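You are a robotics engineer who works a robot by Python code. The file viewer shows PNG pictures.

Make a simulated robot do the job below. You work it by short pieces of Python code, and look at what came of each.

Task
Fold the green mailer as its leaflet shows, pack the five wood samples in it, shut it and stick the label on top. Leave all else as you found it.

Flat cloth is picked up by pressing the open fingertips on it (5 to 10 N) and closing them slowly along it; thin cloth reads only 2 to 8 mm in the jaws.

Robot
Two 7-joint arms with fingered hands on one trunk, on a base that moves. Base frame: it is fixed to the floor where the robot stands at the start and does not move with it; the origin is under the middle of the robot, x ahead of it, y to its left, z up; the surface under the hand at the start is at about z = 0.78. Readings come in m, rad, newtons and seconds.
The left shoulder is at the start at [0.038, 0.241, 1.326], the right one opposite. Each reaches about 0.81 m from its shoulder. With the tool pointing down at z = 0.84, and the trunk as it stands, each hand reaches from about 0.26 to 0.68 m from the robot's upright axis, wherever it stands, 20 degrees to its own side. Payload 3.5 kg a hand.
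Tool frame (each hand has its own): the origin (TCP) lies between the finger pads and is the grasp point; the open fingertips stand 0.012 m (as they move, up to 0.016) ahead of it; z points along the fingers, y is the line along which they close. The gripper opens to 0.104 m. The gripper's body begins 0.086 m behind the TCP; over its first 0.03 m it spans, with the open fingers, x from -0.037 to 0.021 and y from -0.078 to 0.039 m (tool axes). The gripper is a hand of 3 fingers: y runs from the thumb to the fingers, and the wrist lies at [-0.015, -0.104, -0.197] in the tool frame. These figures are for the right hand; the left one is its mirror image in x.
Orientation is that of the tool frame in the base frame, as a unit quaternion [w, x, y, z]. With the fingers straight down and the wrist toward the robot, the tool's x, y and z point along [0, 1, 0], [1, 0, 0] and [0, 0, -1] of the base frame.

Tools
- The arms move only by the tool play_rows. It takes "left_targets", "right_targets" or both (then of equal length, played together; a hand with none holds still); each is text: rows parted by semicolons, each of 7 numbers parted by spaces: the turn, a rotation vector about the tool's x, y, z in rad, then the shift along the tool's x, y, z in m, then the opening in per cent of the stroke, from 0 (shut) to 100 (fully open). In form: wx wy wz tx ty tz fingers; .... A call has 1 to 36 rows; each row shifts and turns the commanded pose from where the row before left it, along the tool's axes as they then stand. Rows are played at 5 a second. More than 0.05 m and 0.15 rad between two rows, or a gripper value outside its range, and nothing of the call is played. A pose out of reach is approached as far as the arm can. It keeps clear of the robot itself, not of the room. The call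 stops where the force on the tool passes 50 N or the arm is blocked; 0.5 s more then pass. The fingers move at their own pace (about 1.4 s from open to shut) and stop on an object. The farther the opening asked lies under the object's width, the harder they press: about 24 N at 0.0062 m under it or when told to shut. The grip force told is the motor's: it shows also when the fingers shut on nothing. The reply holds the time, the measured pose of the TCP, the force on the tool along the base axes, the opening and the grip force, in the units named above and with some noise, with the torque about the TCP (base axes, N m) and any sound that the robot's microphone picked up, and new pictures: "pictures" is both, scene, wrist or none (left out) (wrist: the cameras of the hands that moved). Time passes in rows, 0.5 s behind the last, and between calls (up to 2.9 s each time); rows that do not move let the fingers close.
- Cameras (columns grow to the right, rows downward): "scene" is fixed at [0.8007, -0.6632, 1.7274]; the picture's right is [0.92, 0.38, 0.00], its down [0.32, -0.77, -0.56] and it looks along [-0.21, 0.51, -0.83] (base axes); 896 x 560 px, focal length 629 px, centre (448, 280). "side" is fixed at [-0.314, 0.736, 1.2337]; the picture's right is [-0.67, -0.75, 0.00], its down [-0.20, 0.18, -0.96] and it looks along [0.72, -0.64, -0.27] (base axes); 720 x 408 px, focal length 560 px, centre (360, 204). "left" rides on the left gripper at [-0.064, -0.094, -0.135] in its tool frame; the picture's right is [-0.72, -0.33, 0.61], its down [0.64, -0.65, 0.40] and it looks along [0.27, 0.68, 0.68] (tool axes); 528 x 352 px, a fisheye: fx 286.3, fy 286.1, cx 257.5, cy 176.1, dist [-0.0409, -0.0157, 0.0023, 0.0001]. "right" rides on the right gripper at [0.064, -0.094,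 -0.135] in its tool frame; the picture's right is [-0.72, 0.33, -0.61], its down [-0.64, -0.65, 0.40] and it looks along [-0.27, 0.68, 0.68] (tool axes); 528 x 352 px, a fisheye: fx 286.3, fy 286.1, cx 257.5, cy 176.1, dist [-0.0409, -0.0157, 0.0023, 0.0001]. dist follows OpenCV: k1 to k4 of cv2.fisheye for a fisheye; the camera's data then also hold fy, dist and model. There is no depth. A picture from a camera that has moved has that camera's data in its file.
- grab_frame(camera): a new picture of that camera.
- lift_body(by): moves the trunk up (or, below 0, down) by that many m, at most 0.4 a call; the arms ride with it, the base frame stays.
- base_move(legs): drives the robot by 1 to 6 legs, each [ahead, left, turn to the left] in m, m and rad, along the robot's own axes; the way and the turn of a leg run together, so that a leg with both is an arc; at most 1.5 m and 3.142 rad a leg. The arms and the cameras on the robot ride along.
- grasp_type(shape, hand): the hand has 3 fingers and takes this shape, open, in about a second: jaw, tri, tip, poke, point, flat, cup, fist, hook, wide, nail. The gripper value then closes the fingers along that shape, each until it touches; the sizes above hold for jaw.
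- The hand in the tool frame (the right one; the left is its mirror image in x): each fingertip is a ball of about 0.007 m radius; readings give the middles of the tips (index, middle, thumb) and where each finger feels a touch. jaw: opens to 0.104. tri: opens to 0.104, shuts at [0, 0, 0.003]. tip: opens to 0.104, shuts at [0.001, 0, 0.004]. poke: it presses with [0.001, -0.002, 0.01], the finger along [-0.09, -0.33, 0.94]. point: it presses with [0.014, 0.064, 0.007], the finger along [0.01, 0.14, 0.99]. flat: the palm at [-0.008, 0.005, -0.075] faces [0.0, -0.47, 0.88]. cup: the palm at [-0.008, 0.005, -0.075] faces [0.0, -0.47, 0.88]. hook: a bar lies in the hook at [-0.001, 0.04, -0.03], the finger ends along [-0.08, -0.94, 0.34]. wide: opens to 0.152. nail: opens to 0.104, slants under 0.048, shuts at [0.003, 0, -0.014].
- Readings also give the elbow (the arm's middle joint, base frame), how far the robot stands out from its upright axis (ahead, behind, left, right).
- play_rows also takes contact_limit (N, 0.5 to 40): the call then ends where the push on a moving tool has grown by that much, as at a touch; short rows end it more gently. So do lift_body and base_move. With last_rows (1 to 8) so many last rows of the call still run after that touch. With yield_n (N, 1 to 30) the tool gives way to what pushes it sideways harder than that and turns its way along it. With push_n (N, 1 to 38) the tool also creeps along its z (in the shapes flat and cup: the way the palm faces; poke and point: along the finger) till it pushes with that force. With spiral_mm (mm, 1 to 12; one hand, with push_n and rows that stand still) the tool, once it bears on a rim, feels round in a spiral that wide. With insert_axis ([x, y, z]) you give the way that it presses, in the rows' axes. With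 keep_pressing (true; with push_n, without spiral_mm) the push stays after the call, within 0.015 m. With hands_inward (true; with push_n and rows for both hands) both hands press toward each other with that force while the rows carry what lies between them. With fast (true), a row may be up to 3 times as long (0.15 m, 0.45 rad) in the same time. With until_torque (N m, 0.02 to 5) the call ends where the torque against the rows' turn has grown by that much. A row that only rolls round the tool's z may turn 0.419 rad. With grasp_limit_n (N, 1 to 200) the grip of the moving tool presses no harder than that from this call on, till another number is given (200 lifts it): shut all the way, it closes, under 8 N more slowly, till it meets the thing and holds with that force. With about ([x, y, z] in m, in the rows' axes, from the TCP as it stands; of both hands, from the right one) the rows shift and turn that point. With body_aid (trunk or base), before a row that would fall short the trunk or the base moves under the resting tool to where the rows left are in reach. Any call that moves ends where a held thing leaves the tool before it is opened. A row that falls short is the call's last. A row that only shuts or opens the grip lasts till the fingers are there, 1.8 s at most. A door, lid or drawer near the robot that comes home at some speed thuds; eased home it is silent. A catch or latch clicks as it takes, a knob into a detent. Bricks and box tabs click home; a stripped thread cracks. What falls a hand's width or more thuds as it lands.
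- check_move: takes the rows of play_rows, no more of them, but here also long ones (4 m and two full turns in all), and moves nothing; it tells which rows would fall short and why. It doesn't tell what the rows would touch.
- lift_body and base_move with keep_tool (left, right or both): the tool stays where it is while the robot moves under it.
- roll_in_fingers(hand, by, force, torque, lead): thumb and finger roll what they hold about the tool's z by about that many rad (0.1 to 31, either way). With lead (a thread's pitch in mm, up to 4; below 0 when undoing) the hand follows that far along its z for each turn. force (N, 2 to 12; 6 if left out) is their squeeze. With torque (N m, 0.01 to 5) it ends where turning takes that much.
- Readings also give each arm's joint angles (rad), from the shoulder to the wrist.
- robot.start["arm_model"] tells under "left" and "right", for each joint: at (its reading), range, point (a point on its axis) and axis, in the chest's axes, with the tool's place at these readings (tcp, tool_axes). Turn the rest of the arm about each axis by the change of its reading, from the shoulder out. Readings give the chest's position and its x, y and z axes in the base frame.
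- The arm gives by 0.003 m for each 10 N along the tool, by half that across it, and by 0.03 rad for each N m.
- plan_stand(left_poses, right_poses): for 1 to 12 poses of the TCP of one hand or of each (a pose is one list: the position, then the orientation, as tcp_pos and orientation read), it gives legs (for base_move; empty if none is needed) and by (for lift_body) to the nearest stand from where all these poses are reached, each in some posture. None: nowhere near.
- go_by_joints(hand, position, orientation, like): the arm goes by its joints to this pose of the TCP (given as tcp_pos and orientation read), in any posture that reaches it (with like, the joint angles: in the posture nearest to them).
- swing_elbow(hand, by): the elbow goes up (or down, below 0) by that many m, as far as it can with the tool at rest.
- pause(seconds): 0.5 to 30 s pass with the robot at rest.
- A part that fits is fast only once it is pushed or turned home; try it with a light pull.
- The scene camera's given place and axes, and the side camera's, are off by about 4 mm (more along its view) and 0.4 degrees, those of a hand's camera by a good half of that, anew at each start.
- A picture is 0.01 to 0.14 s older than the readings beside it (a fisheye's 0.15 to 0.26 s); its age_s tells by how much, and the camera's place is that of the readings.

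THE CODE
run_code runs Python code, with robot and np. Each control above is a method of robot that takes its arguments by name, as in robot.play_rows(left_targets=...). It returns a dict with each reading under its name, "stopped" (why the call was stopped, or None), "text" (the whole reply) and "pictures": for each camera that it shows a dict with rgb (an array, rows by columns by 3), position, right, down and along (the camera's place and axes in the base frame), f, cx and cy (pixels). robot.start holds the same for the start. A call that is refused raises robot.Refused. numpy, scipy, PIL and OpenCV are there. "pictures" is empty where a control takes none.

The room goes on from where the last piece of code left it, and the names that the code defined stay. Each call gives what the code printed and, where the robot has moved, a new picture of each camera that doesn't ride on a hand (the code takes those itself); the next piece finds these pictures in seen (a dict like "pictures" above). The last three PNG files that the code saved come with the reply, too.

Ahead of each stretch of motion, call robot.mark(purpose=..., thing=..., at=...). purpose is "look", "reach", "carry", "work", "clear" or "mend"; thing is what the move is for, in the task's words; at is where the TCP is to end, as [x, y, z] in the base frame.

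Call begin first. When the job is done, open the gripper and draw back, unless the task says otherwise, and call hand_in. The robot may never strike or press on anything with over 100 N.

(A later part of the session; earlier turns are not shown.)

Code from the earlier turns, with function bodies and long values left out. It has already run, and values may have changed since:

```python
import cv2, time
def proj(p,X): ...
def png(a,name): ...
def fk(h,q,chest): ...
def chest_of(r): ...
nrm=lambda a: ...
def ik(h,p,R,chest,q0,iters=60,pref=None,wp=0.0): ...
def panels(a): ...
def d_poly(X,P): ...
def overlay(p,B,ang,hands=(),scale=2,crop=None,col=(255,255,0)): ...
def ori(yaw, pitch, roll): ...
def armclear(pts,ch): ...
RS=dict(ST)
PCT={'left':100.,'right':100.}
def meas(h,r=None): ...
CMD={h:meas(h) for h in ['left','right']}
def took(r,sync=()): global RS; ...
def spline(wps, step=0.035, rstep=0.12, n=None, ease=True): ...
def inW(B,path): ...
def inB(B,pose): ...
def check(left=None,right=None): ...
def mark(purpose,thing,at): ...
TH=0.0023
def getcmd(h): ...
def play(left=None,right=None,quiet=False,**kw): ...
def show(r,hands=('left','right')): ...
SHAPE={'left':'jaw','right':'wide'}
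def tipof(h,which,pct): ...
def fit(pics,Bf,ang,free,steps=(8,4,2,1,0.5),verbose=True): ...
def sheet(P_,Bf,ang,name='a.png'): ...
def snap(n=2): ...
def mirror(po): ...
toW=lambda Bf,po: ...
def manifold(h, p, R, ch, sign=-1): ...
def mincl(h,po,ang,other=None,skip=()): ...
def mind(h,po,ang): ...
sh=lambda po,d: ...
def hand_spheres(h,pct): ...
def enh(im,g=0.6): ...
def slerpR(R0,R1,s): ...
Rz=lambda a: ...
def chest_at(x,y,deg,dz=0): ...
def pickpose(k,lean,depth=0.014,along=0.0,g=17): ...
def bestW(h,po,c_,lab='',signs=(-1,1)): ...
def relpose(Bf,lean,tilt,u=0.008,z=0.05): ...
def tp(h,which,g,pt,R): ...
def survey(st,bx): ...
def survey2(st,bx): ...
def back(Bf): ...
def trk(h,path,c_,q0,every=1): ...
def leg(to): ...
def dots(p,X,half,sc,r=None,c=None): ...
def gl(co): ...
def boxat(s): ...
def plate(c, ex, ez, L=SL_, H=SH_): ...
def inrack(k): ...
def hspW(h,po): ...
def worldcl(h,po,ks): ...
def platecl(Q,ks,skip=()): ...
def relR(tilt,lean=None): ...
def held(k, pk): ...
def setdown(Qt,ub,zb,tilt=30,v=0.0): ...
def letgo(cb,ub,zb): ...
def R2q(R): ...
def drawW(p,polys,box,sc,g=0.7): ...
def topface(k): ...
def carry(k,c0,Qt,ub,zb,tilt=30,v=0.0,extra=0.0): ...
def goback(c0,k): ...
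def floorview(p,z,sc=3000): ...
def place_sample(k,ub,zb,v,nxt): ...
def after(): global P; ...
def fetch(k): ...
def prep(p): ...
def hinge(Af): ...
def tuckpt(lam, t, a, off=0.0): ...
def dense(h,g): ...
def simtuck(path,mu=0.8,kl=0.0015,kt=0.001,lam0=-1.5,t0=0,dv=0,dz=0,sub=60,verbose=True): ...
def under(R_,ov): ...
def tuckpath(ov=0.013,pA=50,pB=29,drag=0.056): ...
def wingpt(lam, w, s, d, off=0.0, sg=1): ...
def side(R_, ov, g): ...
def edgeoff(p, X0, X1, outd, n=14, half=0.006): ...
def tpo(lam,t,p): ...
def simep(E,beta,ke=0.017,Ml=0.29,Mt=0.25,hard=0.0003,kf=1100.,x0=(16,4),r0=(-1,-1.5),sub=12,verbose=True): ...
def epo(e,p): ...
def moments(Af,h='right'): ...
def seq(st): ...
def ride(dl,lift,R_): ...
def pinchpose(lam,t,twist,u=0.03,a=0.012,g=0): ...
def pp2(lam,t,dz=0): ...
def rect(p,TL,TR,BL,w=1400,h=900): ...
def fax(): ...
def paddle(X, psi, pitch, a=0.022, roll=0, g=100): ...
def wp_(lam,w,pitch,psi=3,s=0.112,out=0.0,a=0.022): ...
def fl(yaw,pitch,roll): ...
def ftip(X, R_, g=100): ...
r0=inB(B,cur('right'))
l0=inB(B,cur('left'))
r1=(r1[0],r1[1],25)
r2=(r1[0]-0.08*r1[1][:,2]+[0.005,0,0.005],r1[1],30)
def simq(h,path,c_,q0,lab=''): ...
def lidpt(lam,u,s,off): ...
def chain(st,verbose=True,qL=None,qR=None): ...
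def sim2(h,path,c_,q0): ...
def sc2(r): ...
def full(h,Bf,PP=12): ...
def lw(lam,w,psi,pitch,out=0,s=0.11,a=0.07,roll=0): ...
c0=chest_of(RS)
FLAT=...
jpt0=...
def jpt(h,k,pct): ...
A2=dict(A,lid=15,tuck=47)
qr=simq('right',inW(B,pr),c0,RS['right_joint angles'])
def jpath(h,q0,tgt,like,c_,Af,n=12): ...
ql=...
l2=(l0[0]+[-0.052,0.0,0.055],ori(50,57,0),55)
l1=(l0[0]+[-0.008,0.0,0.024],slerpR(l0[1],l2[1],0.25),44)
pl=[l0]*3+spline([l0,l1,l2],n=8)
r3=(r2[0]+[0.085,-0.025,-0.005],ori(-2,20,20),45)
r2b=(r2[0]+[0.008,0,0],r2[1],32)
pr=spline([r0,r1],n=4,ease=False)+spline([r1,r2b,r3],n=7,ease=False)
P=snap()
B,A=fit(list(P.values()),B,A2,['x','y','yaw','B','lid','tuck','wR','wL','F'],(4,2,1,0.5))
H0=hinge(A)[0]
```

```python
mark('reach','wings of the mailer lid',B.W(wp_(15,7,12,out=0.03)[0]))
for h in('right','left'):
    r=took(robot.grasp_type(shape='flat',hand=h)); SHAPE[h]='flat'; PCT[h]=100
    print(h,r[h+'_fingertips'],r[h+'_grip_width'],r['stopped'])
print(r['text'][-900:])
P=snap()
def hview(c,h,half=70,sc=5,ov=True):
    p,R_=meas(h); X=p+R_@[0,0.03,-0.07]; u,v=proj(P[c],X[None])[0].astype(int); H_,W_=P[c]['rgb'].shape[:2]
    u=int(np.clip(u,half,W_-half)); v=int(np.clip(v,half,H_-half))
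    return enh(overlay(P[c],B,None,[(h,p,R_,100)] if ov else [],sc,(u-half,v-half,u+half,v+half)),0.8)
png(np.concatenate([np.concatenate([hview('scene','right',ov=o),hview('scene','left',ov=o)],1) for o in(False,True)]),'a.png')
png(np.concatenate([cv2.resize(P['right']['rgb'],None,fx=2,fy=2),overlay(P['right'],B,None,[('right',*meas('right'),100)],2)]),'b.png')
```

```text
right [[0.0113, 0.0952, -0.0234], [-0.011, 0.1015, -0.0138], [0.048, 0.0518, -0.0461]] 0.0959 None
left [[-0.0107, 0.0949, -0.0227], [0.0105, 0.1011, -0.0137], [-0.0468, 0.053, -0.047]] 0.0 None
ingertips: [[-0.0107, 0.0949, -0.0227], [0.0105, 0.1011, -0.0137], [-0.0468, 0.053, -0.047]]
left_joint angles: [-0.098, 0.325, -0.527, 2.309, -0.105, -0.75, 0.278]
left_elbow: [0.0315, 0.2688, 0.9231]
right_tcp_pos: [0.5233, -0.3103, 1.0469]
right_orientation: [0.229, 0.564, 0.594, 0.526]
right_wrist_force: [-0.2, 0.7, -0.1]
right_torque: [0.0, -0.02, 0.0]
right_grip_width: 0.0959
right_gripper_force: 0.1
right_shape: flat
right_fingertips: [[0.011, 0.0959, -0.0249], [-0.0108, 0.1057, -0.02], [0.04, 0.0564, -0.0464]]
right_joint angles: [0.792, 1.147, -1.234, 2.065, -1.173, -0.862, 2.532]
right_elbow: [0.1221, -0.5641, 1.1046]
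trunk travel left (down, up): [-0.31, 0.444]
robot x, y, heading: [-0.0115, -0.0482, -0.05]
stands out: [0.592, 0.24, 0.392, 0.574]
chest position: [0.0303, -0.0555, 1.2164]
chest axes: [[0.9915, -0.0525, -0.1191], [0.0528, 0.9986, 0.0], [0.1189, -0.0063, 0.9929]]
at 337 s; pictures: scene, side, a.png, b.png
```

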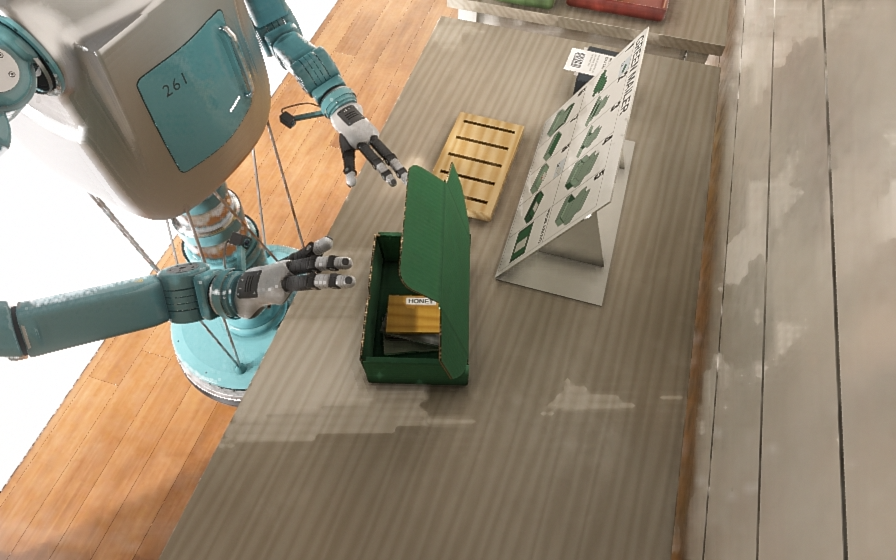

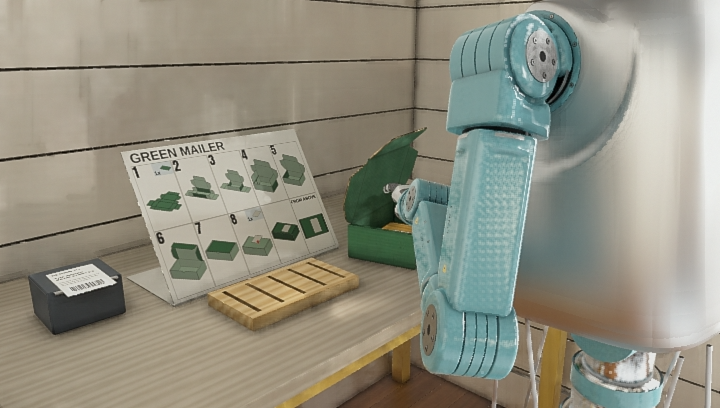

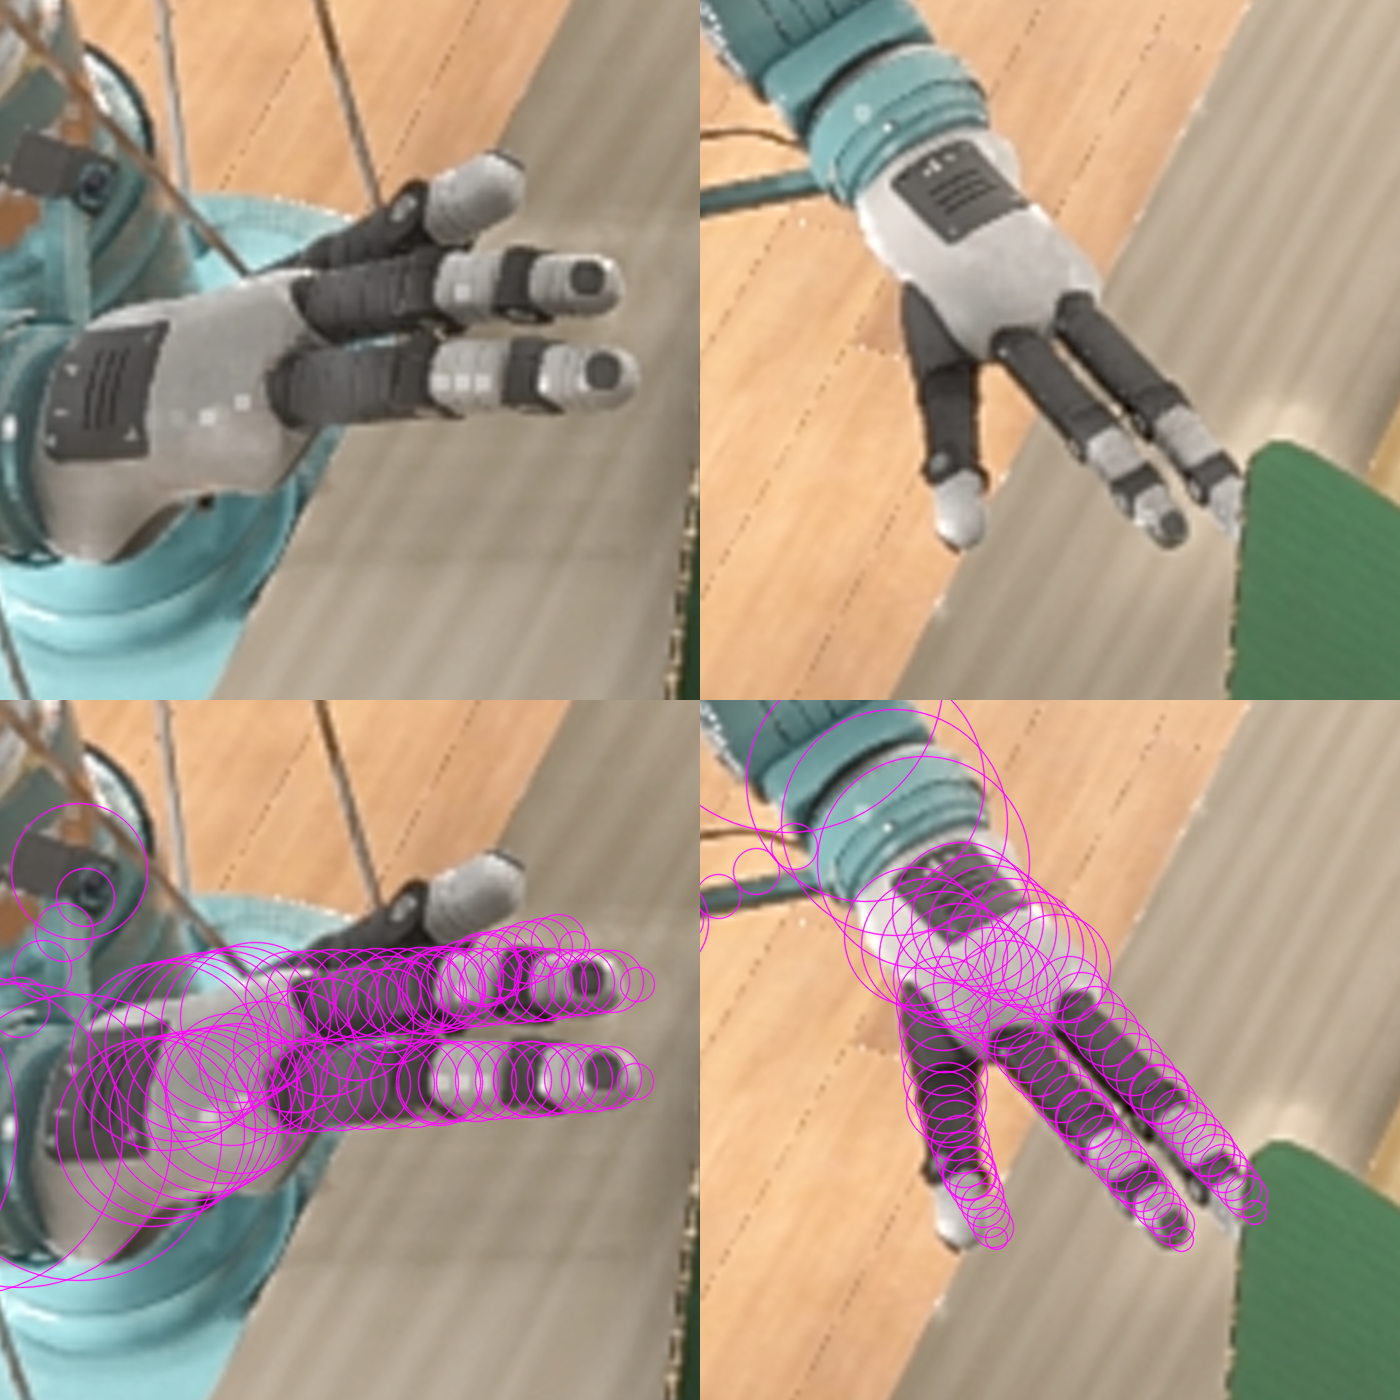

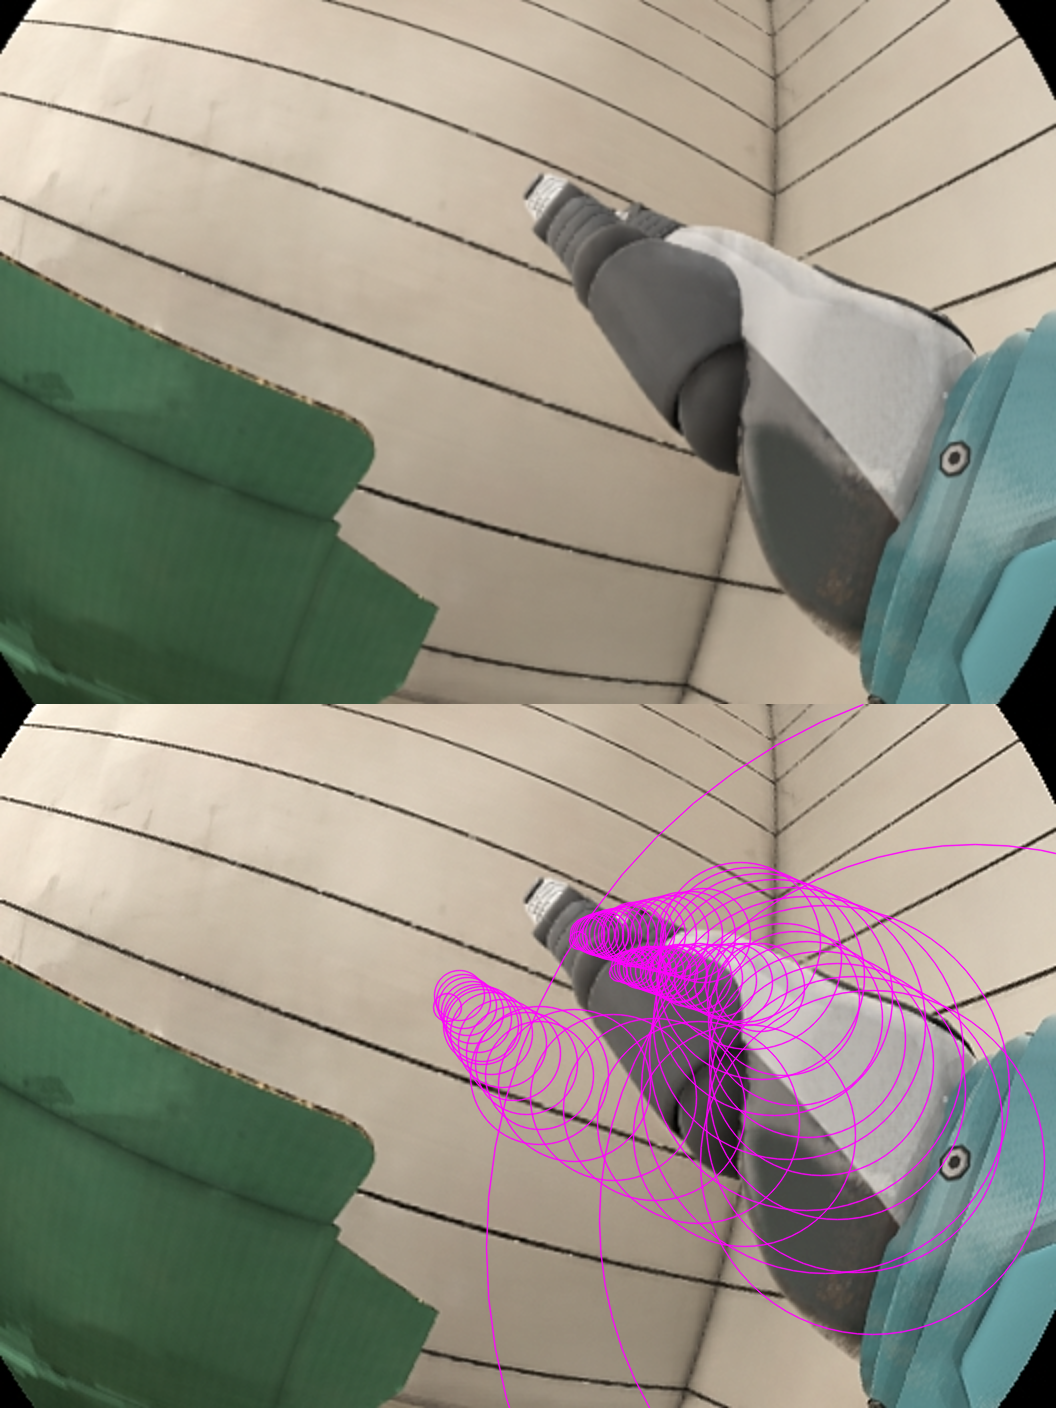

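```python
KM=np.array([-0.012,0.034,-0.088]); TM=np.array([-0.011,0.1057,-0.020]); KI=np.array([0.012,0.028,-0.087]); TI=np.array([0.011,0.096,-0.025]); TB=np.array([0.003,-0.030,-0.098]); TT=np.array([0.041,0.0564,-0.0464])
FLAT={'iP':KI+0.5*(TI-KI),'iD':KI+0.77*(TI-KI),'idx':TI,'mP':KM+0.5*(TM-KM),'mD':KM+0.77*(TM-KM),'mid':TM,'tm':TB+0.45*(TT-TB)+[0.006,0.004,-0.004],'tI':TB+0.76*(TT-TB)+[0.004,0.001,-0.001],'th':TT}
if 'hs0' not in globals(): hs0=hand_spheres
def hand_spheres(h,pct):
    N,C,r=hs0(h,pct)
    if SHAPE[h]!='flat': return N,C,r
    k=r!=0.004; return [n for n,x in zip(N,k) if x],C[k],r[k]
def rfin(a): return float(np.interp(a,[0,0.05,0.076,0.099],[0.011,0.0098,0.0085,0.007]))
def padm(X,psi,pitch,a,roll):   # right hand; middle finger's inner side at a from its knuckle on X
    R_=fl(psi,pitch,roll); nw=np.array([-np.cos(np.radians(psi)),np.sin(np.radians(psi)),0])
    return (np.array(X,float)-rfin(a)*nw-R_@(KM+a*nrm(TM-KM)),R_,100)
def rw(lam,w,out=0,psi=2,pitch=10,s=0.113,a=0.022,roll=104,fw=0): return padm(wingpt(lam,w,s,0.066,0.001)+[out,-fw,0],psi,pitch,a,roll)
def lw(lam,w,out=0,psi=17,pitch=30,s=0.100,a=0.066,roll=96,fw=0): return mirror(padm(wingpt(lam,w,s,0.066,0.001)+[out,-fw,0],-psi,pitch,a,roll))
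def parts(h,po,Af,pan):
    N,C,r=hand_spheres(h,100); X=po[0]+C@po[1].T; d=d_poly(X,panels(Af)[pan])-r-TH/2; N=np.array(N)
    return ' '.join('%s %.0f'%(n,1e3*d[np.char.startswith(N,n)].min()) for n in('mid1','mid2','mid3','idx','th','palm'))
lam0=A['lid']+A['B']-90; print(lam0,H0)
for lam,w in[(lam0,7),(lam0,45),(lam0,75),(lam0,92),(30,92),(42,92),(48,92)]:
    Af=dict(A,lid=lam+0.5,wR=w,wL=w); pit=10+max(0,lam-15)*0.15
    a_=rw(lam,w,pitch=pit); b_=lw(lam,w)
    print(lam,w,'R:',parts('right',a_,Af,'wR'),'|',mincl('right',a_,Af,b_,skip=('wR',)))
    print('      L:',parts('left',b_,Af,'wL'),'|',mincl('left',b_,Af,skip=('wL',)))
png(np.concatenate([hview('scene','right'),hview('scene','left')],1),'a.png')
png(overlay(P['right'],B,None,[('right',*meas('right'),100)],2),'b.png')
```

```text
14.5 [0.0797 0.0766]
14.5 7 R: mid1 -1 mid2 17 mid3 42 idx 6 th 23 palm 11 | th1-tuck 42 th1-lid 50 flange-bR 96
      L: mid1 4 mid2 -1 mid3 2 idx 1 th 25 palm 40 | th3-lid 56 th2-tuck 60 mid3-oL 87
14.5 45 R: mid1 -1 mid2 16 mid3 35 idx 6 th 22 palm 11 | th3-lid 47 th1-tuck 48 flange-oR 85
      L: mid1 5 mid2 -0 mid3 2 idx 1 th 17 palm 40 | idx3-lid 40 th3-tuck 45 mid3-bL 69
14.5 75 R: mid1 -0 mid2 8 mid3 16 idx 5 th 17 palm 12 | mid3-lid 22 th3-tuck 28 mid3-bR 74
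      L: mid1 5 mid2 -0 mid3 -1 idx -0 th 12 palm 41 | idx3-lid 27 th3-tuck 30 mid3-bL 56
14.5 92 R: mid1 -0 mid2 1 mid3 2 idx 1 th 8 palm 12 | mid3-lid 3 th3-tuck 14 mid3-bR 71
      L: mid1 5 mid2 -3 mid3 -8 idx -8 th 11 palm 41 | idx3-lid 25 th3-tuck 26 mid3-iL 55
30 92 R: mid1 -0 mid2 1 mid3 2 idx 1 th -1 palm 9 | idx3-lid 6 th3-tuck 16 mid3-bR 40
      L: mid1 4 mid2 -3 mid3 -8 idx -8 th -0 palm 38 | th2-tuck 19 th3-lid 22 mid3-iL 28
42 92 R: mid1 -0 mid2 1 mid3 2 idx 1 th -6 palm 6 | th3-lid 4 mid3-bR 12 mid3-oR 12
      L: mid1 3 mid2 -3 mid3 -8 idx -8 th -6 palm 35 | mid3-iL 5 mid3-bL 5 th1-tuck 8
48 92 R: mid1 -0 mid2 1 mid3 2 idx 1 th -7 palm 5 | mid3-bR -2 mid3-oR -2 mid3-iR 2
      L: mid1 3 mid2 -3 mid3 -7 idx -8 th -7 palm 33 | mid3-iL -4 mid3-bL -4 mid3-oL 1
at 337 s; pictures: a.png, b.png
```

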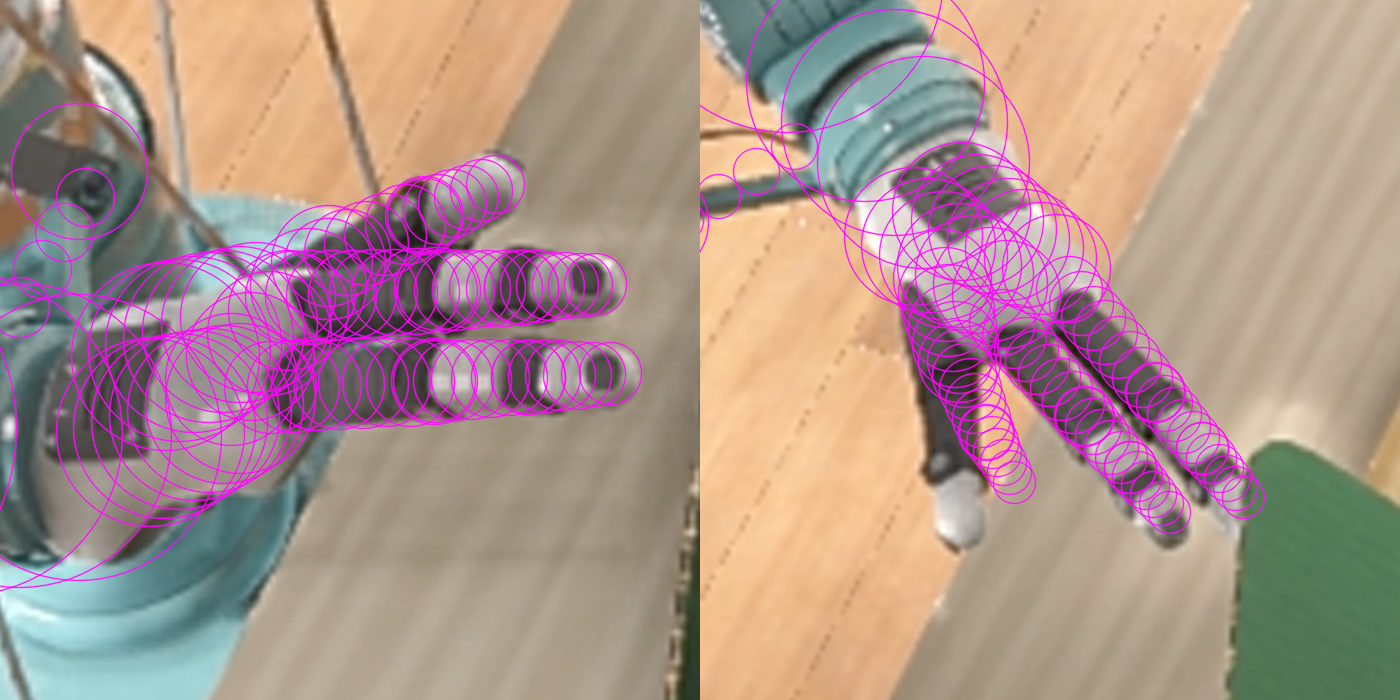

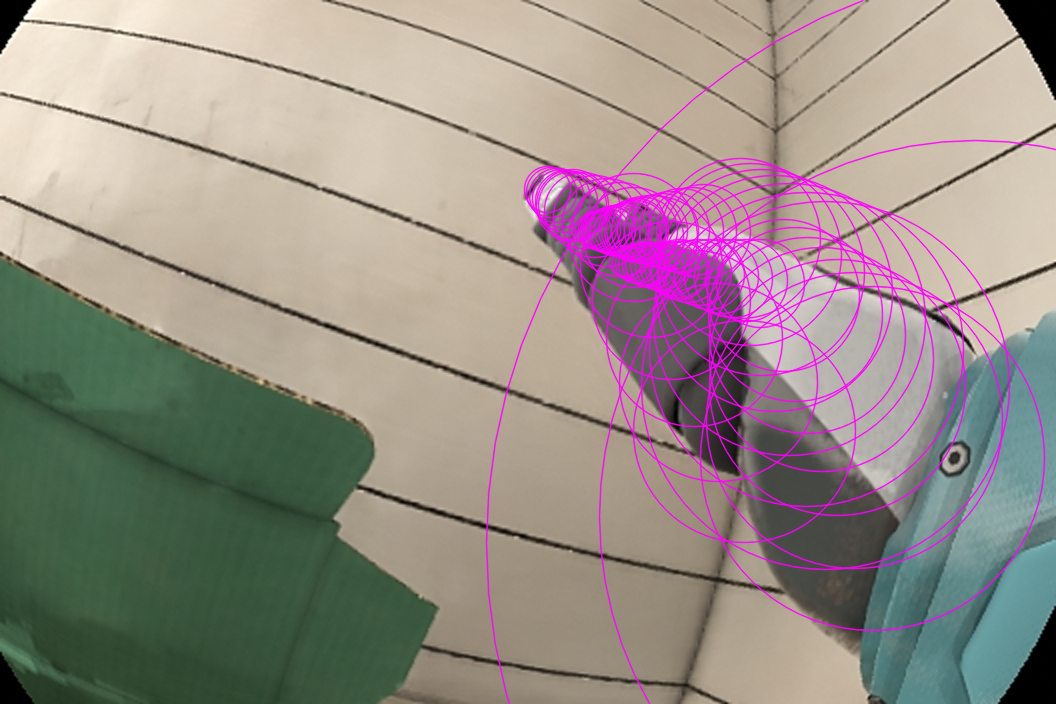

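```python
def touchu(h,po,Af,pan,gap=0.0):
    sg=1 if h=='right' else -1; N,C,r=hand_spheres(h,100); Pp=panels(Af)[pan]; po=sh(po,[sg*0.03,0,0])
    for i in range(25):
        d=(d_poly(po[0]+C@po[1].T,Pp)-r-TH/2).min()-gap
        po=sh(po,[-sg*d,0,0])
        if abs(d)<1e-4: break
    return po
def RW(lam,w,out=0,fw=0):
    x=max(0,lam-lam0); po=rw(lam,w,pitch=10+0.1*x,roll=106+0.45*x,s=0.115,a=0.023,psi=1,fw=0)
    return sh(touchu('right',po,dict(A,lid=lam+90-A['B'],wR=w),'wR'),[out,-fw,0])
def LW(lam,w,out=0,fw=0):
    x=max(0,lam-lam0); po=lw(lam,w,pitch=30-0.15*x,roll=100+0.3*x,s=0.110,a=0.070,psi=17+0.1*x)
    return sh(touchu('left',po,dict(A,lid=lam+90-A['B'],wL=w),'wL'),[-out,-fw,0])
for lam,w in[(lam0,7),(lam0,45),(lam0,92),(30,92),(42,92),(46,92)]:
    Af=dict(A,lid=lam+0.5,wR=w,wL=w); a_=RW(lam,w); b_=LW(lam,w)
    print(lam,w,'R:',parts('right',a_,Af,'wR'),'|',mincl('right',a_,Af,b_,skip=('wR',)))
    print('      L:',parts('left',b_,Af,'wL'),'|',mincl('left',b_,Af,skip=('wL',)))
c0=chest_of(RS)
tR=RW(lam0,7,0.035); tL=LW(lam0,3,0.055,0.02)
qR=jpath('right',np.array(RS['right_joint angles']),toW(B,tR),[0.6,0.3,-0.1,1.3,1.3,-0.6,0.9],c0,A,8)
qL=jpath('left',np.array(RS['left_joint angles']),toW(B,tL),[0.7,0.5,-1.0,2.1,-0.1,-1.5,2.6],c0,A,8)
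simq('right',inW(B,spline([tR,RW(lam0,7),RW(lam0,45),RW(lam0,92),RW(30,92),RW(44,92)])),c0,qR)
simq('left',inW(B,spline([tL,LW(lam0,3),LW(lam0,45),LW(lam0,92),LW(30,92),LW(44,92)])),c0,qL)
```

```text
14.5 7 R: mid1 0 mid2 17 mid3 41 idx 9 th 26 palm 12 | th1-tuck 43 th1-lid 53 flange-bR 100
      L: mid1 7 mid2 0 mid3 1 idx 7 th 36 palm 51 | mid3-lid 61 th1-tuck 63 mid3-bL 98
14.5 45 R: mid1 0 mid2 15 mid3 34 idx 9 th 26 palm 13 | th1-tuck 49 mid2-lid 49 flange-oR 89
      L: mid1 7 mid2 0 mid3 1 idx 6 th 30 palm 51 | idx3-lid 43 th3-tuck 48 mid3-bL 80
14.5 92 R: mid1 0 mid2 1 mid3 1 idx 2 th 11 palm 13 | mid3-lid 2 th3-tuck 15 mid3-bR 73
      L: mid1 14 mid2 5 mid3 0 idx 0 th 25 palm 55 | th3-tuck 22 idx3-lid 28 mid3-bL 66
30 92 R: mid1 0 mid2 1 mid3 1 idx 5 th 7 palm 10 | mid3-lid 5 th2-tuck 20 mid3-bR 43
      L: mid1 13 mid2 5 mid3 0 idx 2 th 17 palm 54 | th2-tuck 20 th3-lid 26 mid3-bL 40
42 92 R: mid1 0 mid2 1 mid3 2 idx 7 th 7 palm 8 | idx3-lid 13 mid3-bR 16 mid3-oR 16
      L: mid1 13 mid2 6 mid3 0 idx 3 th 13 palm 53 | mid3-bL 16 mid3-iL 16 mid3-oL 16
46 92 R: mid1 0 mid2 1 mid3 2 idx 8 th 8 palm 8 | mid3-bR 6 mid3-oR 6 mid3-iR 8
      L: mid1 13 mid2 6 mid3 0 idx 4 th 12 palm 53 | mid3-bL 7 mid3-iL 8 mid3-oL 8
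right [ 0.79  1.15 -1.23  2.06 -1.17 -0.86  2.53] -> [ 0.65  0.3  -0.09  1.22  1.42 -0.65  0.78] e 0.0002
  0.00 [ 0.121 -0.074  0.267] th3-tuck 105 idx3-lid 168 idx3-wR 175 | th3-leaflet 383 body 0.19
  0.12 [ 0.166 -0.041  0.251] th2-tuck 83 th3-lid 139 th3-wR 145 | th3-leaflet 367 body 0.21
  0.25 [ 0.197 -0.016  0.229] th1-tuck 84 th2-wR 120 th2-lid 122 | th3-leaflet 362 body 0.22
  0.38 [0.209 0.002 0.204] cam-tuck 82 th2-wR 95 th2-lid 115 | cam-leaflet 357 body 0.23
  0.50 [0.203 0.017 0.184] cam-tuck 66 th2-wR 73 th1-lid 105 | th3-leaflet 349 body 0.23
  0.62 [0.183 0.032 0.174] th2-wR 54 cam-tuck 65 th1-lid 94 | th3-leaflet 334 body 0.21
  0.75 [0.16  0.046 0.179] th2-wR 42 th1-tuck 70 th1-lid 83 | th3-leaflet 317 body 0.19
  0.88 [0.144 0.058 0.196] th1-wR 38 th1-tuck 67 th1-lid 78 | idx3-leaflet 304 body 0.17
  1.00 [0.145 0.063 0.219] palm-wR 35 th1-tuck 72 th1-lid 82 | mid3-leaflet 293 body 0.15
left [-0.1   0.32 -0.53  2.31 -0.1  -0.75  0.28] -> [ 0.59  0.44 -0.98  2.29 -0.25 -1.54  2.81] e 0.0000
  0.00 [-0.203 -0.084  0.114] mid3-wL 64 mid3-tuck 74 mid3-lid 75 | mid3-leaflet 223 body 0.02
  0.12 [-0.188 -0.086  0.123] mid3-wL 48 mid3-lid 61 mid3-tuck 65 | mid3-leaflet 209 body 0.02
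  0.25 [-0.175 -0.085  0.134] mid3-wL 33 mid3-lid 52 idx3-tuck 59 | mid3-leaflet 196 body 0.02
  0.38 [-0.165 -0.08   0.146] mid3-wL 19 mid3-lid 50 idx3-tuck 54 | mid3-leaflet 184 body 0.03
  0.50 [-0.157 -0.072  0.159] mid3-wL 8 idx3-lid 49 th3-tuck 56 | mid3-leaflet 174 body 0.03
  0.62 [-0.154 -0.06   0.174] idx3-wL 3 idx3-lid 59 th3-tuck 61 | mid3-leaflet 167 body 0.04
  0.75 [-0.154 -0.045  0.189] idx3-wL 9 idx3-lid 75 th3-tuck 76 | mid3-leaflet 163 body 0.04
  0.88 [-0.158 -0.027  0.205] idx3-wL 30 th3-lid 94 th3-tuck 97 | mid3-leaflet 162 body 0.05
  1.00 [-0.168 -0.008  0.223] mid3-wL 49 mid3-lid 114 th2-tuck 120 | mid3-leaflet 163 body 0.05
    n 7 err 0.000 marg 0.65 body 0.10 wall 0.47 dq 0.17 |q6| 0.52 [ 0.19  0.24 -0.1   1.69  1.21 -0.52  1.16] elb z 0.92
    n 8 err 0.000 marg 0.01 body -0.02 wall 1.02 dq 0.16 |q6| 1.28 [ 0.36  0.05 -1.1   1.87 -0.75 -1.28  2.99] elb z 0.92
at 337 s; pictures: none, as the robot has not moved
```

```python
def tails(h):
    if h=='right': return [ftip([0.15,-0.03,0.21],fl(-15,22,70))]+[ftip(np.r_[0.04,tuckpt(l,t,0.05,0.008)],fl(-25,p,r)) for l,t,p,r in[(35,40,30,35),(58,60,30,30),(64,100,25,25)]]
    return [mirror(k) for k in[ftip([0.15,0.03,0.17],fl(-35,35,70))]+[ftip(lidpt(l,0.04,0.06,0.008),fl(-55,45,r)) for l,r in[(58,20),(90,15)]]]
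KR=[RW(lam0,7,0.03),RW(lam0,7),RW(lam0,45),RW(lam0,92),RW(30,92),RW(44,92)]; KL=[LW(lam0,3,0.06,0.03),LW(lam0,3),LW(lam0,45),LW(lam0,92),LW(30,92),LW(44,92)]
for st in [(-0.012,-0.058,-3,0),(-0.03,-0.16,-3,0),(-0.03,-0.16,3,0),(-0.04,-0.21,0,0),(-0.04,-0.21,6,0),(-0.03,-0.26,3,0)]:
    c_=chest_at(*st); print('STAND',st)
    for h,K in(('right',KR),('left',KL)):
        ks=inW(B,K+tails(h)); pa=[ks[0]]+spline(ks,step=0.045,rstep=0.14,ease=False)
        m=manifold(h,pa[0][0],pa[0][1],c_,-1); best=None
        for q,pts in m[::2]:
            qe,r=sim2(h,pa,c_,q)
            if best is None or sc2(r)>best[0]: best=(sc2(r),q,qe,r)
        if best: print('  ',h[0],'%.2f'%best[0],best[1].round(2),'->',best[2].round(1),best[3].round(2))
```

```text
STAND (-0.012, -0.058, -3, 0)
   r 3.12 [ 0.63  0.26 -0.07  1.26  1.36 -0.66  0.8 ] -> [ 0.1  0.8 -0.3  1.9  1.3 -0.8 -0.3] [0.   0.37 0.09 0.33 0.23 0.55 0.92]
   l 2.53 [ 0.31  0.26 -0.73  2.33 -0.36 -1.45  2.5 ] -> [ 1.   0.4 -1.3  1.8  0.6 -1.2  1. ] [ 0.    0.14 -0.03  0.99  0.18  1.16  0.92]
STAND (-0.03, -0.16, -3, 0)
   r 3.03 [ 0.79  0.35 -0.63  1.23  1.23 -0.25  1.27] -> [ 0.6  0.9 -1.1  1.9  0.9 -0.5  0.5] [0.   0.36 0.07 0.22 0.31 0.25 0.92]
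   l 2.66 [ 0.37  0.76 -0.65  2.41 -0.04 -1.29  2.77] -> [ 1.1  0.7 -1.4  1.9  0.8 -0.9  1. ] [0.   0.05 0.03 1.01 0.17 0.94 0.94]
STAND (-0.03, -0.16, 3, 0)
   r 3.04 [ 0.63  0.4  -0.4   1.38  1.08 -0.33  1.34] -> [ 0.4  1.  -0.9  2.   0.8 -0.5  0.5] [0.   0.27 0.07 0.22 0.22 0.33 0.92]
   l 2.74 [ 0.36  0.51 -0.58  2.32 -0.02 -1.27  2.49] -> [ 1.1  0.6 -1.4  1.7  0.8 -1.   0.8] [0.   0.2  0.01 0.97 0.17 0.97 0.92]
STAND (-0.04, -0.21, 0, 0)
   r 2.92 [ 0.88  0.4  -0.86  1.24  0.4  -0.14  2.26] -> [ 1.1  0.8 -1.6  1.9  0.2 -0.4  1.4] [0.   0.36 0.08 0.17 0.18 0.14 0.93]
   l 2.86 [ 0.31  0.79 -0.49  2.34  0.11 -1.14  2.64] -> [ 1.1  0.8 -1.4  1.8  0.9 -0.9  0.8] [0.   0.17 0.05 0.99 0.16 0.89 0.94]
STAND (-0.04, -0.21, 6, 0)
   r 2.88 [ 0.69  0.45 -0.58  1.39  0.59 -0.24  1.94] -> [ 0.7  0.9 -1.2  2.   0.4 -0.5  1. ] [0.   0.26 0.07 0.18 0.16 0.24 0.92]
   l 2.89 [ 0.48  0.7  -0.65  2.25  0.13 -1.13  2.6 ] -> [ 1.2  0.6 -1.5  1.7  0.9 -0.8  0.7] [0.   0.2  0.05 0.98 0.16 0.83 0.94]
STAND (-0.03, -0.26, 3, 0)
   r 2.82 [ 0.82  0.37 -0.84  1.34 -0.02 -0.25  2.64] -> [ 1.1  0.8 -1.8  2.  -0.  -0.5  1.7] [0.   0.28 0.07 0.14 0.19 0.25 0.93]
   l 2.93 [ 0.21  0.82 -0.32  2.31  0.26 -1.02  2.49] -> [ 1.   0.8 -1.3  1.8  1.  -0.9  0.6] [0.   0.2  0.06 0.96 0.18 0.86 0.94]
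at 337 s; pictures: none, as the robot has not moved
```

```python
def LW(lam,w,out=0,fw=0):
    x=max(0,lam-lam0); y=np.clip((w-30)/62,0,1); po=lw(lam,w,pitch=32-0.1*x,roll=96-8*y+0.1*x,s=0.110,a=0.070,psi=17+20*y+0.2*x)
    return sh(touchu('left',po,dict(A,lid=lam+90-A['B'],wL=w),'wL'),[-out,-fw,0])
for lam,w in[(lam0,3),(lam0,45),(lam0,70),(lam0,92),(30,92),(42,92),(46,92)]:
    Af=dict(A,lid=lam+0.5,wR=w,wL=w); b_=LW(lam,w); t_=b_[0]+b_[1]@tipof('left','mid',100)-wingpt(lam,w,0,0,0,-1); ds=wingpt(lam,w,1,0,0,-1)-wingpt(lam,w,0,0,0,-1); dd=wingpt(lam,w,0,1,0,-1)-wingpt(lam,w,0,0,0,-1)
    print(lam,w,'L:',parts('left',b_,Af,'wL'),'|',mincl('left',b_,Af,skip=('wL',)),'tip s,d',round(t_@ds,3),round(t_@dd,3))
KL=[LW(lam0,3,0.06,0.03),LW(lam0,3),LW(lam0,30),LW(lam0,60),LW(lam0,92),LW(30,92),LW(44,92)]
ks=inW(B,KL+tails('left')); pa=[ks[0]]+spline(ks,step=0.045,rstep=0.14,ease=False)
for q,pts in sorted(manifold('left',pa[0][0],pa[0][1],c0,-1),key=lambda t:t[0][6]):
    qe,r=sim2('left',pa,c0,q); print('%.2f'%sc2(r),q.round(2),'->',qe.round(1),r.round(2))
```

```text
14.5 3 L: mid1 6 mid2 0 mid3 1 idx 6 th 35 palm 51 | th3-lid 59 th1-tuck 60 mid3-bL 98 tip s,d 0.089 0.067
14.5 45 L: mid1 7 mid2 0 mid3 1 idx 4 th 26 palm 51 | idx3-lid 39 th3-tuck 42 mid3-bL 78 tip s,d 0.089 0.05
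14.5 70 L: mid1 13 mid2 4 mid3 1 idx 0 th 25 palm 55 | th3-tuck 30 idx3-lid 31 mid3-bL 68 tip s,d 0.089 0.047
14.5 92 L: mid1 29 mid2 16 mid3 5 idx 0 th 27 palm 66 | th3-tuck 27 idx3-lid 32 mid3-bL 65 tip s,d 0.089 0.045
30 92 L: mid1 30 mid2 16 mid3 4 idx 0 th 19 palm 66 | th3-tuck 22 th3-lid 32 mid3-bL 38 tip s,d 0.085 0.051
42 92 L: mid1 30 mid2 16 mid3 4 idx 0 th 13 palm 65 | mid3-bL 14 mid3-oL 14 mid3-iL 15 tip s,d 0.083 0.057
46 92 L: mid1 31 mid2 16 mid3 3 idx 0 th 11 palm 64 | mid3-bL 6 mid3-oL 6 mid3-iL 7 tip s,d 0.083 0.059
2.10 [-0.03 -0.38 -0.36  2.32 -0.44 -1.21  1.7 ] -> [ 0.6  0.2 -0.8  1.8  0.4 -1.4  0.6] [ 0.    0.01 -0.1   0.92  0.2   0.97  0.91]
2.14 [ 0.02 -0.26 -0.41  2.32 -0.43 -1.26  1.83] -> [ 0.7  0.2 -0.8  1.8  0.4 -1.4  0.6] [ 0.    0.04 -0.1   0.93  0.2   0.97  0.91]
2.36 [ 0.08 -0.14 -0.47  2.32 -0.42 -1.32  1.96] -> [ 0.7  0.2 -0.9  1.8  0.4 -1.3  0.7] [ 0.    0.15 -0.07  0.95  0.2   0.99  0.91]
2.52 [ 0.14 -0.03 -0.53  2.32 -0.4  -1.38  2.09] -> [ 0.8  0.3 -1.   1.8  0.5 -1.3  0.8] [ 0.    0.19 -0.04  0.98  0.2   1.01  0.91]
2.64 [ 0.21  0.07 -0.6   2.32 -0.38 -1.43  2.21] -> [ 0.9  0.3 -1.1  1.8  0.5 -1.2  0.9] [ 0.    0.19 -0.01  1.    0.2   1.03  0.92]
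2.72 [ 0.28  0.17 -0.68  2.32 -0.34 -1.47  2.34] -> [ 0.9  0.4 -1.2  1.8  0.5 -1.2  0.9] [0.   0.19 0.01 1.02 0.19 1.05 0.92]
2.78 [ 0.37  0.27 -0.76  2.32 -0.31 -1.51  2.46] -> [ 1.   0.4 -1.3  1.8  0.6 -1.2  1. ] [0.   0.19 0.02 1.04 0.19 1.07 0.93]
2.80 [ 0.45  0.35 -0.85  2.32 -0.27 -1.55  2.58] -> [ 1.1  0.4 -1.4  1.8  0.6 -1.1  1.1] [0.   0.19 0.03 1.06 0.18 1.09 0.94]
2.83 [ 0.55  0.42 -0.94  2.32 -0.23 -1.58  2.7 ] -> [ 1.2  0.4 -1.5  1.8  0.6 -1.1  1.2] [0.   0.19 0.04 1.07 0.18 1.07 0.96]
2.85 [ 0.65  0.48 -1.04  2.32 -0.18 -1.6   2.81] -> [ 1.3  0.4 -1.6  1.8  0.7 -1.   1.2] [0.   0.19 0.04 1.08 0.18 1.02 0.97]
2.75 [ 0.76  0.53 -1.15  2.32 -0.14 -1.62  2.93] -> [ 1.4  0.4 -1.7  1.8  0.7 -1.   1.3] [0.   0.08 0.04 1.09 0.18 0.96 0.99]
2.69 [ 0.83  0.55 -1.22  2.32 -0.11 -1.63  2.99] -> [ 1.4  0.4 -1.8  1.8  0.7 -0.9  1.4] [0.   0.01 0.05 1.09 0.18 0.92 1.  ]
at 337 s; pictures: none, as the robot has not moved
```

```python
def jclear(h,tgt,like,Af,n=16):
    q0=np.array(RS[h+'_joint angles']); W=toW(B,tgt); q1,e,pts=ik(h,W[0],W[1],c0,like,80); ds=[]
    for s in np.linspace(0,1,n+1):
        p,R_,pts,_=fk(h,q0+(q1-q0)*s,c0); ds.append(mind(h,inB(B,(p,R_,100)),Af))
    return q1,e,min(ds)
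like=[0.5,0.45,-0.9,2.32,-0.2,-1.5,2.6]
for out,fw,up in[(0.06,0.03,0),(0.08,0.03,0),(0.10,0.02,0),(0.07,0.05,0),(0.08,0.05,0),(0.10,0.04,0),(0.05,0.07,0),(0.08,0.03,0.03)]:
    t=sh(LW(lam0,3,out,fw),[0,0,up]); q1,e,d=jclear('left',t,like,A); print(out,fw,up,q1.round(2),'e %.4f clear %.0f'%(e,d*1e3))
    ks=inW(B,[t]+KL[1:]+tails('left')); qe,r=sim2('left',spline(ks,step=0.045,rstep=0.14,ease=False),c0,q1); print('     ',r.round(2))
```

```text
0.06 0.03 0 [ 0.5   0.38 -0.89  2.32 -0.25 -1.57  2.64] e 0.0000 clear 6
      [0.   0.28 0.03 1.06 0.18 1.09 0.95]
0.08 0.03 0 [ 0.47  0.45 -0.87  2.38 -0.23 -1.55  2.65] e 0.0000 clear 12
      [0.   0.28 0.03 1.06 0.17 1.09 0.95]
0.1 0.02 0 [ 0.45  0.53 -0.82  2.41 -0.17 -1.51  2.66] e 0.0000 clear 13
      [0.   0.27 0.03 1.06 0.17 1.09 0.95]
0.07 0.05 0 [ 0.46  0.4  -0.92  2.39 -0.3  -1.61  2.65] e 0.0000 clear 19
      [0.   0.28 0.03 1.06 0.17 1.07 0.95]
0.08 0.05 0 [ 0.45  0.43 -0.91  2.42 -0.29 -1.6   2.65] e 0.0000 clear 20
      [0.   0.26 0.03 1.06 0.16 1.09 0.95]
0.1 0.04 0 [ 0.42  0.51 -0.86  2.45 -0.23 -1.56  2.66] e 0.0000 clear 20
      [0.   0.23 0.03 1.06 0.17 1.09 0.95]
0.05 0.07 0 [ 0.47  0.31 -0.99  2.36 -0.37 -1.66  2.65] e 0.0001 clear 26
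      [0.   0.28 0.03 1.06 0.14 1.09 0.95]
0.08 0.03 0.03 [ 0.53  0.42 -0.84  2.43 -0.17 -1.66  2.61] e 0.0001 clear 5
      [0.   0.28 0.03 1.06 0.19 1.08 0.95]
at 337 s; pictures: none, as the robot has not moved
```

```python
tR=RW(lam0,7,0.03); tL=LW(lam0,3,0.055,0.06)
qR,e,d=jclear('right',tR,[0.65,0.32,-0.12,1.22,1.4,-0.65,0.8],A); print(qR.round(2),e,d)
qL,e,d2=jclear('left',tL,like,A); print(qL.round(2),e,d2)
assert min(d,d2)>0.018
for h,t,q in(('right',tR,qR),('left',tL,qL)):
    W=toW(B,t); mark('reach',h+' wing of the mailer lid',W[0])
    r=took(robot.go_by_joints(hand=h,position=[float(x) for x in W[0]],orientation=[float(x) for x in R2q(W[1])],like=[float(x) for x in q]))
    CMD[h]=(W[0],W[1]); show(r,(h,))
    if r['stopped']: break
print(RS['left_fingertips'],RS['right_fingertips'])
for h in('left','right'): getcmd(h)
P=snap(); B,A=fit(list(P.values()),B,A,['x','y','yaw','B','lid','tuck','wR','wL','F'],(2,1,0.5)); H0=hinge(A)[0]
sheet(P,B,A)
```

```text
[ 0.64  0.3  -0.11  1.24  1.42 -0.64  0.8 ] 1.3319941123904801e-05 0.029973574877849248
[ 0.47  0.34 -0.96  2.36 -0.34 -1.63  2.65] 6.957793196344662e-05 0.021220411829542554
t 340.9 stopped: None
  right p [ 0.6589 -0.2801  0.9989] dcmd mm [-0.3  0.6  0.2] drot [ 0.004 -0.001  0.004] F [0.8, 0.0, -0.2] T [-0.01, -0.01, -0.02] w 0.0959 0.0
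     q [0.735, 0.546, -0.531, 1.237, 1.833, -0.365, 0.75] elbow [0.2019, -0.4472, 1.0098] wall 0.41
t 343.7 stopped: None
  left p [ 0.444  -0.034   0.9985] dcmd mm [-0.2 -0.   0.6] drot [ 0.002  0.002 -0.001] F [0.9, -0.2, 0.5] T [0.0, 0.0, 0.0] w 0.0 0.1
     q [0.408, 0.286, -0.906, 2.361, -0.37, -1.607, 2.564] elbow [0.1686, 0.2425, 0.9364] wall 1.10
[[-0.0117, 0.0944, -0.0219], [0.0108, 0.106, -0.0193], [-0.0396, 0.0571, -0.047]] [[0.011, 0.0959, -0.0249], [-0.0108, 0.1057, -0.02], [0.04, 0.0564, -0.0464]]
fit [ 0.5507 -0.1715] 20.4 shift mm -0.75 0.5 {'B': 90.5, 'wR': 8.5, 'F': 87.5, 'eFR': 92, 'eBR': 91, 'oR': 90, 'iR': 180, 'lid': 15.5, 'tuck': 31.0, 'wL': 1, 'eBL': 90, 'eFL': 90, 'oL': 90, 'iL': 180} cost 1945
at 344 s; pictures: scene, side, a.png
```

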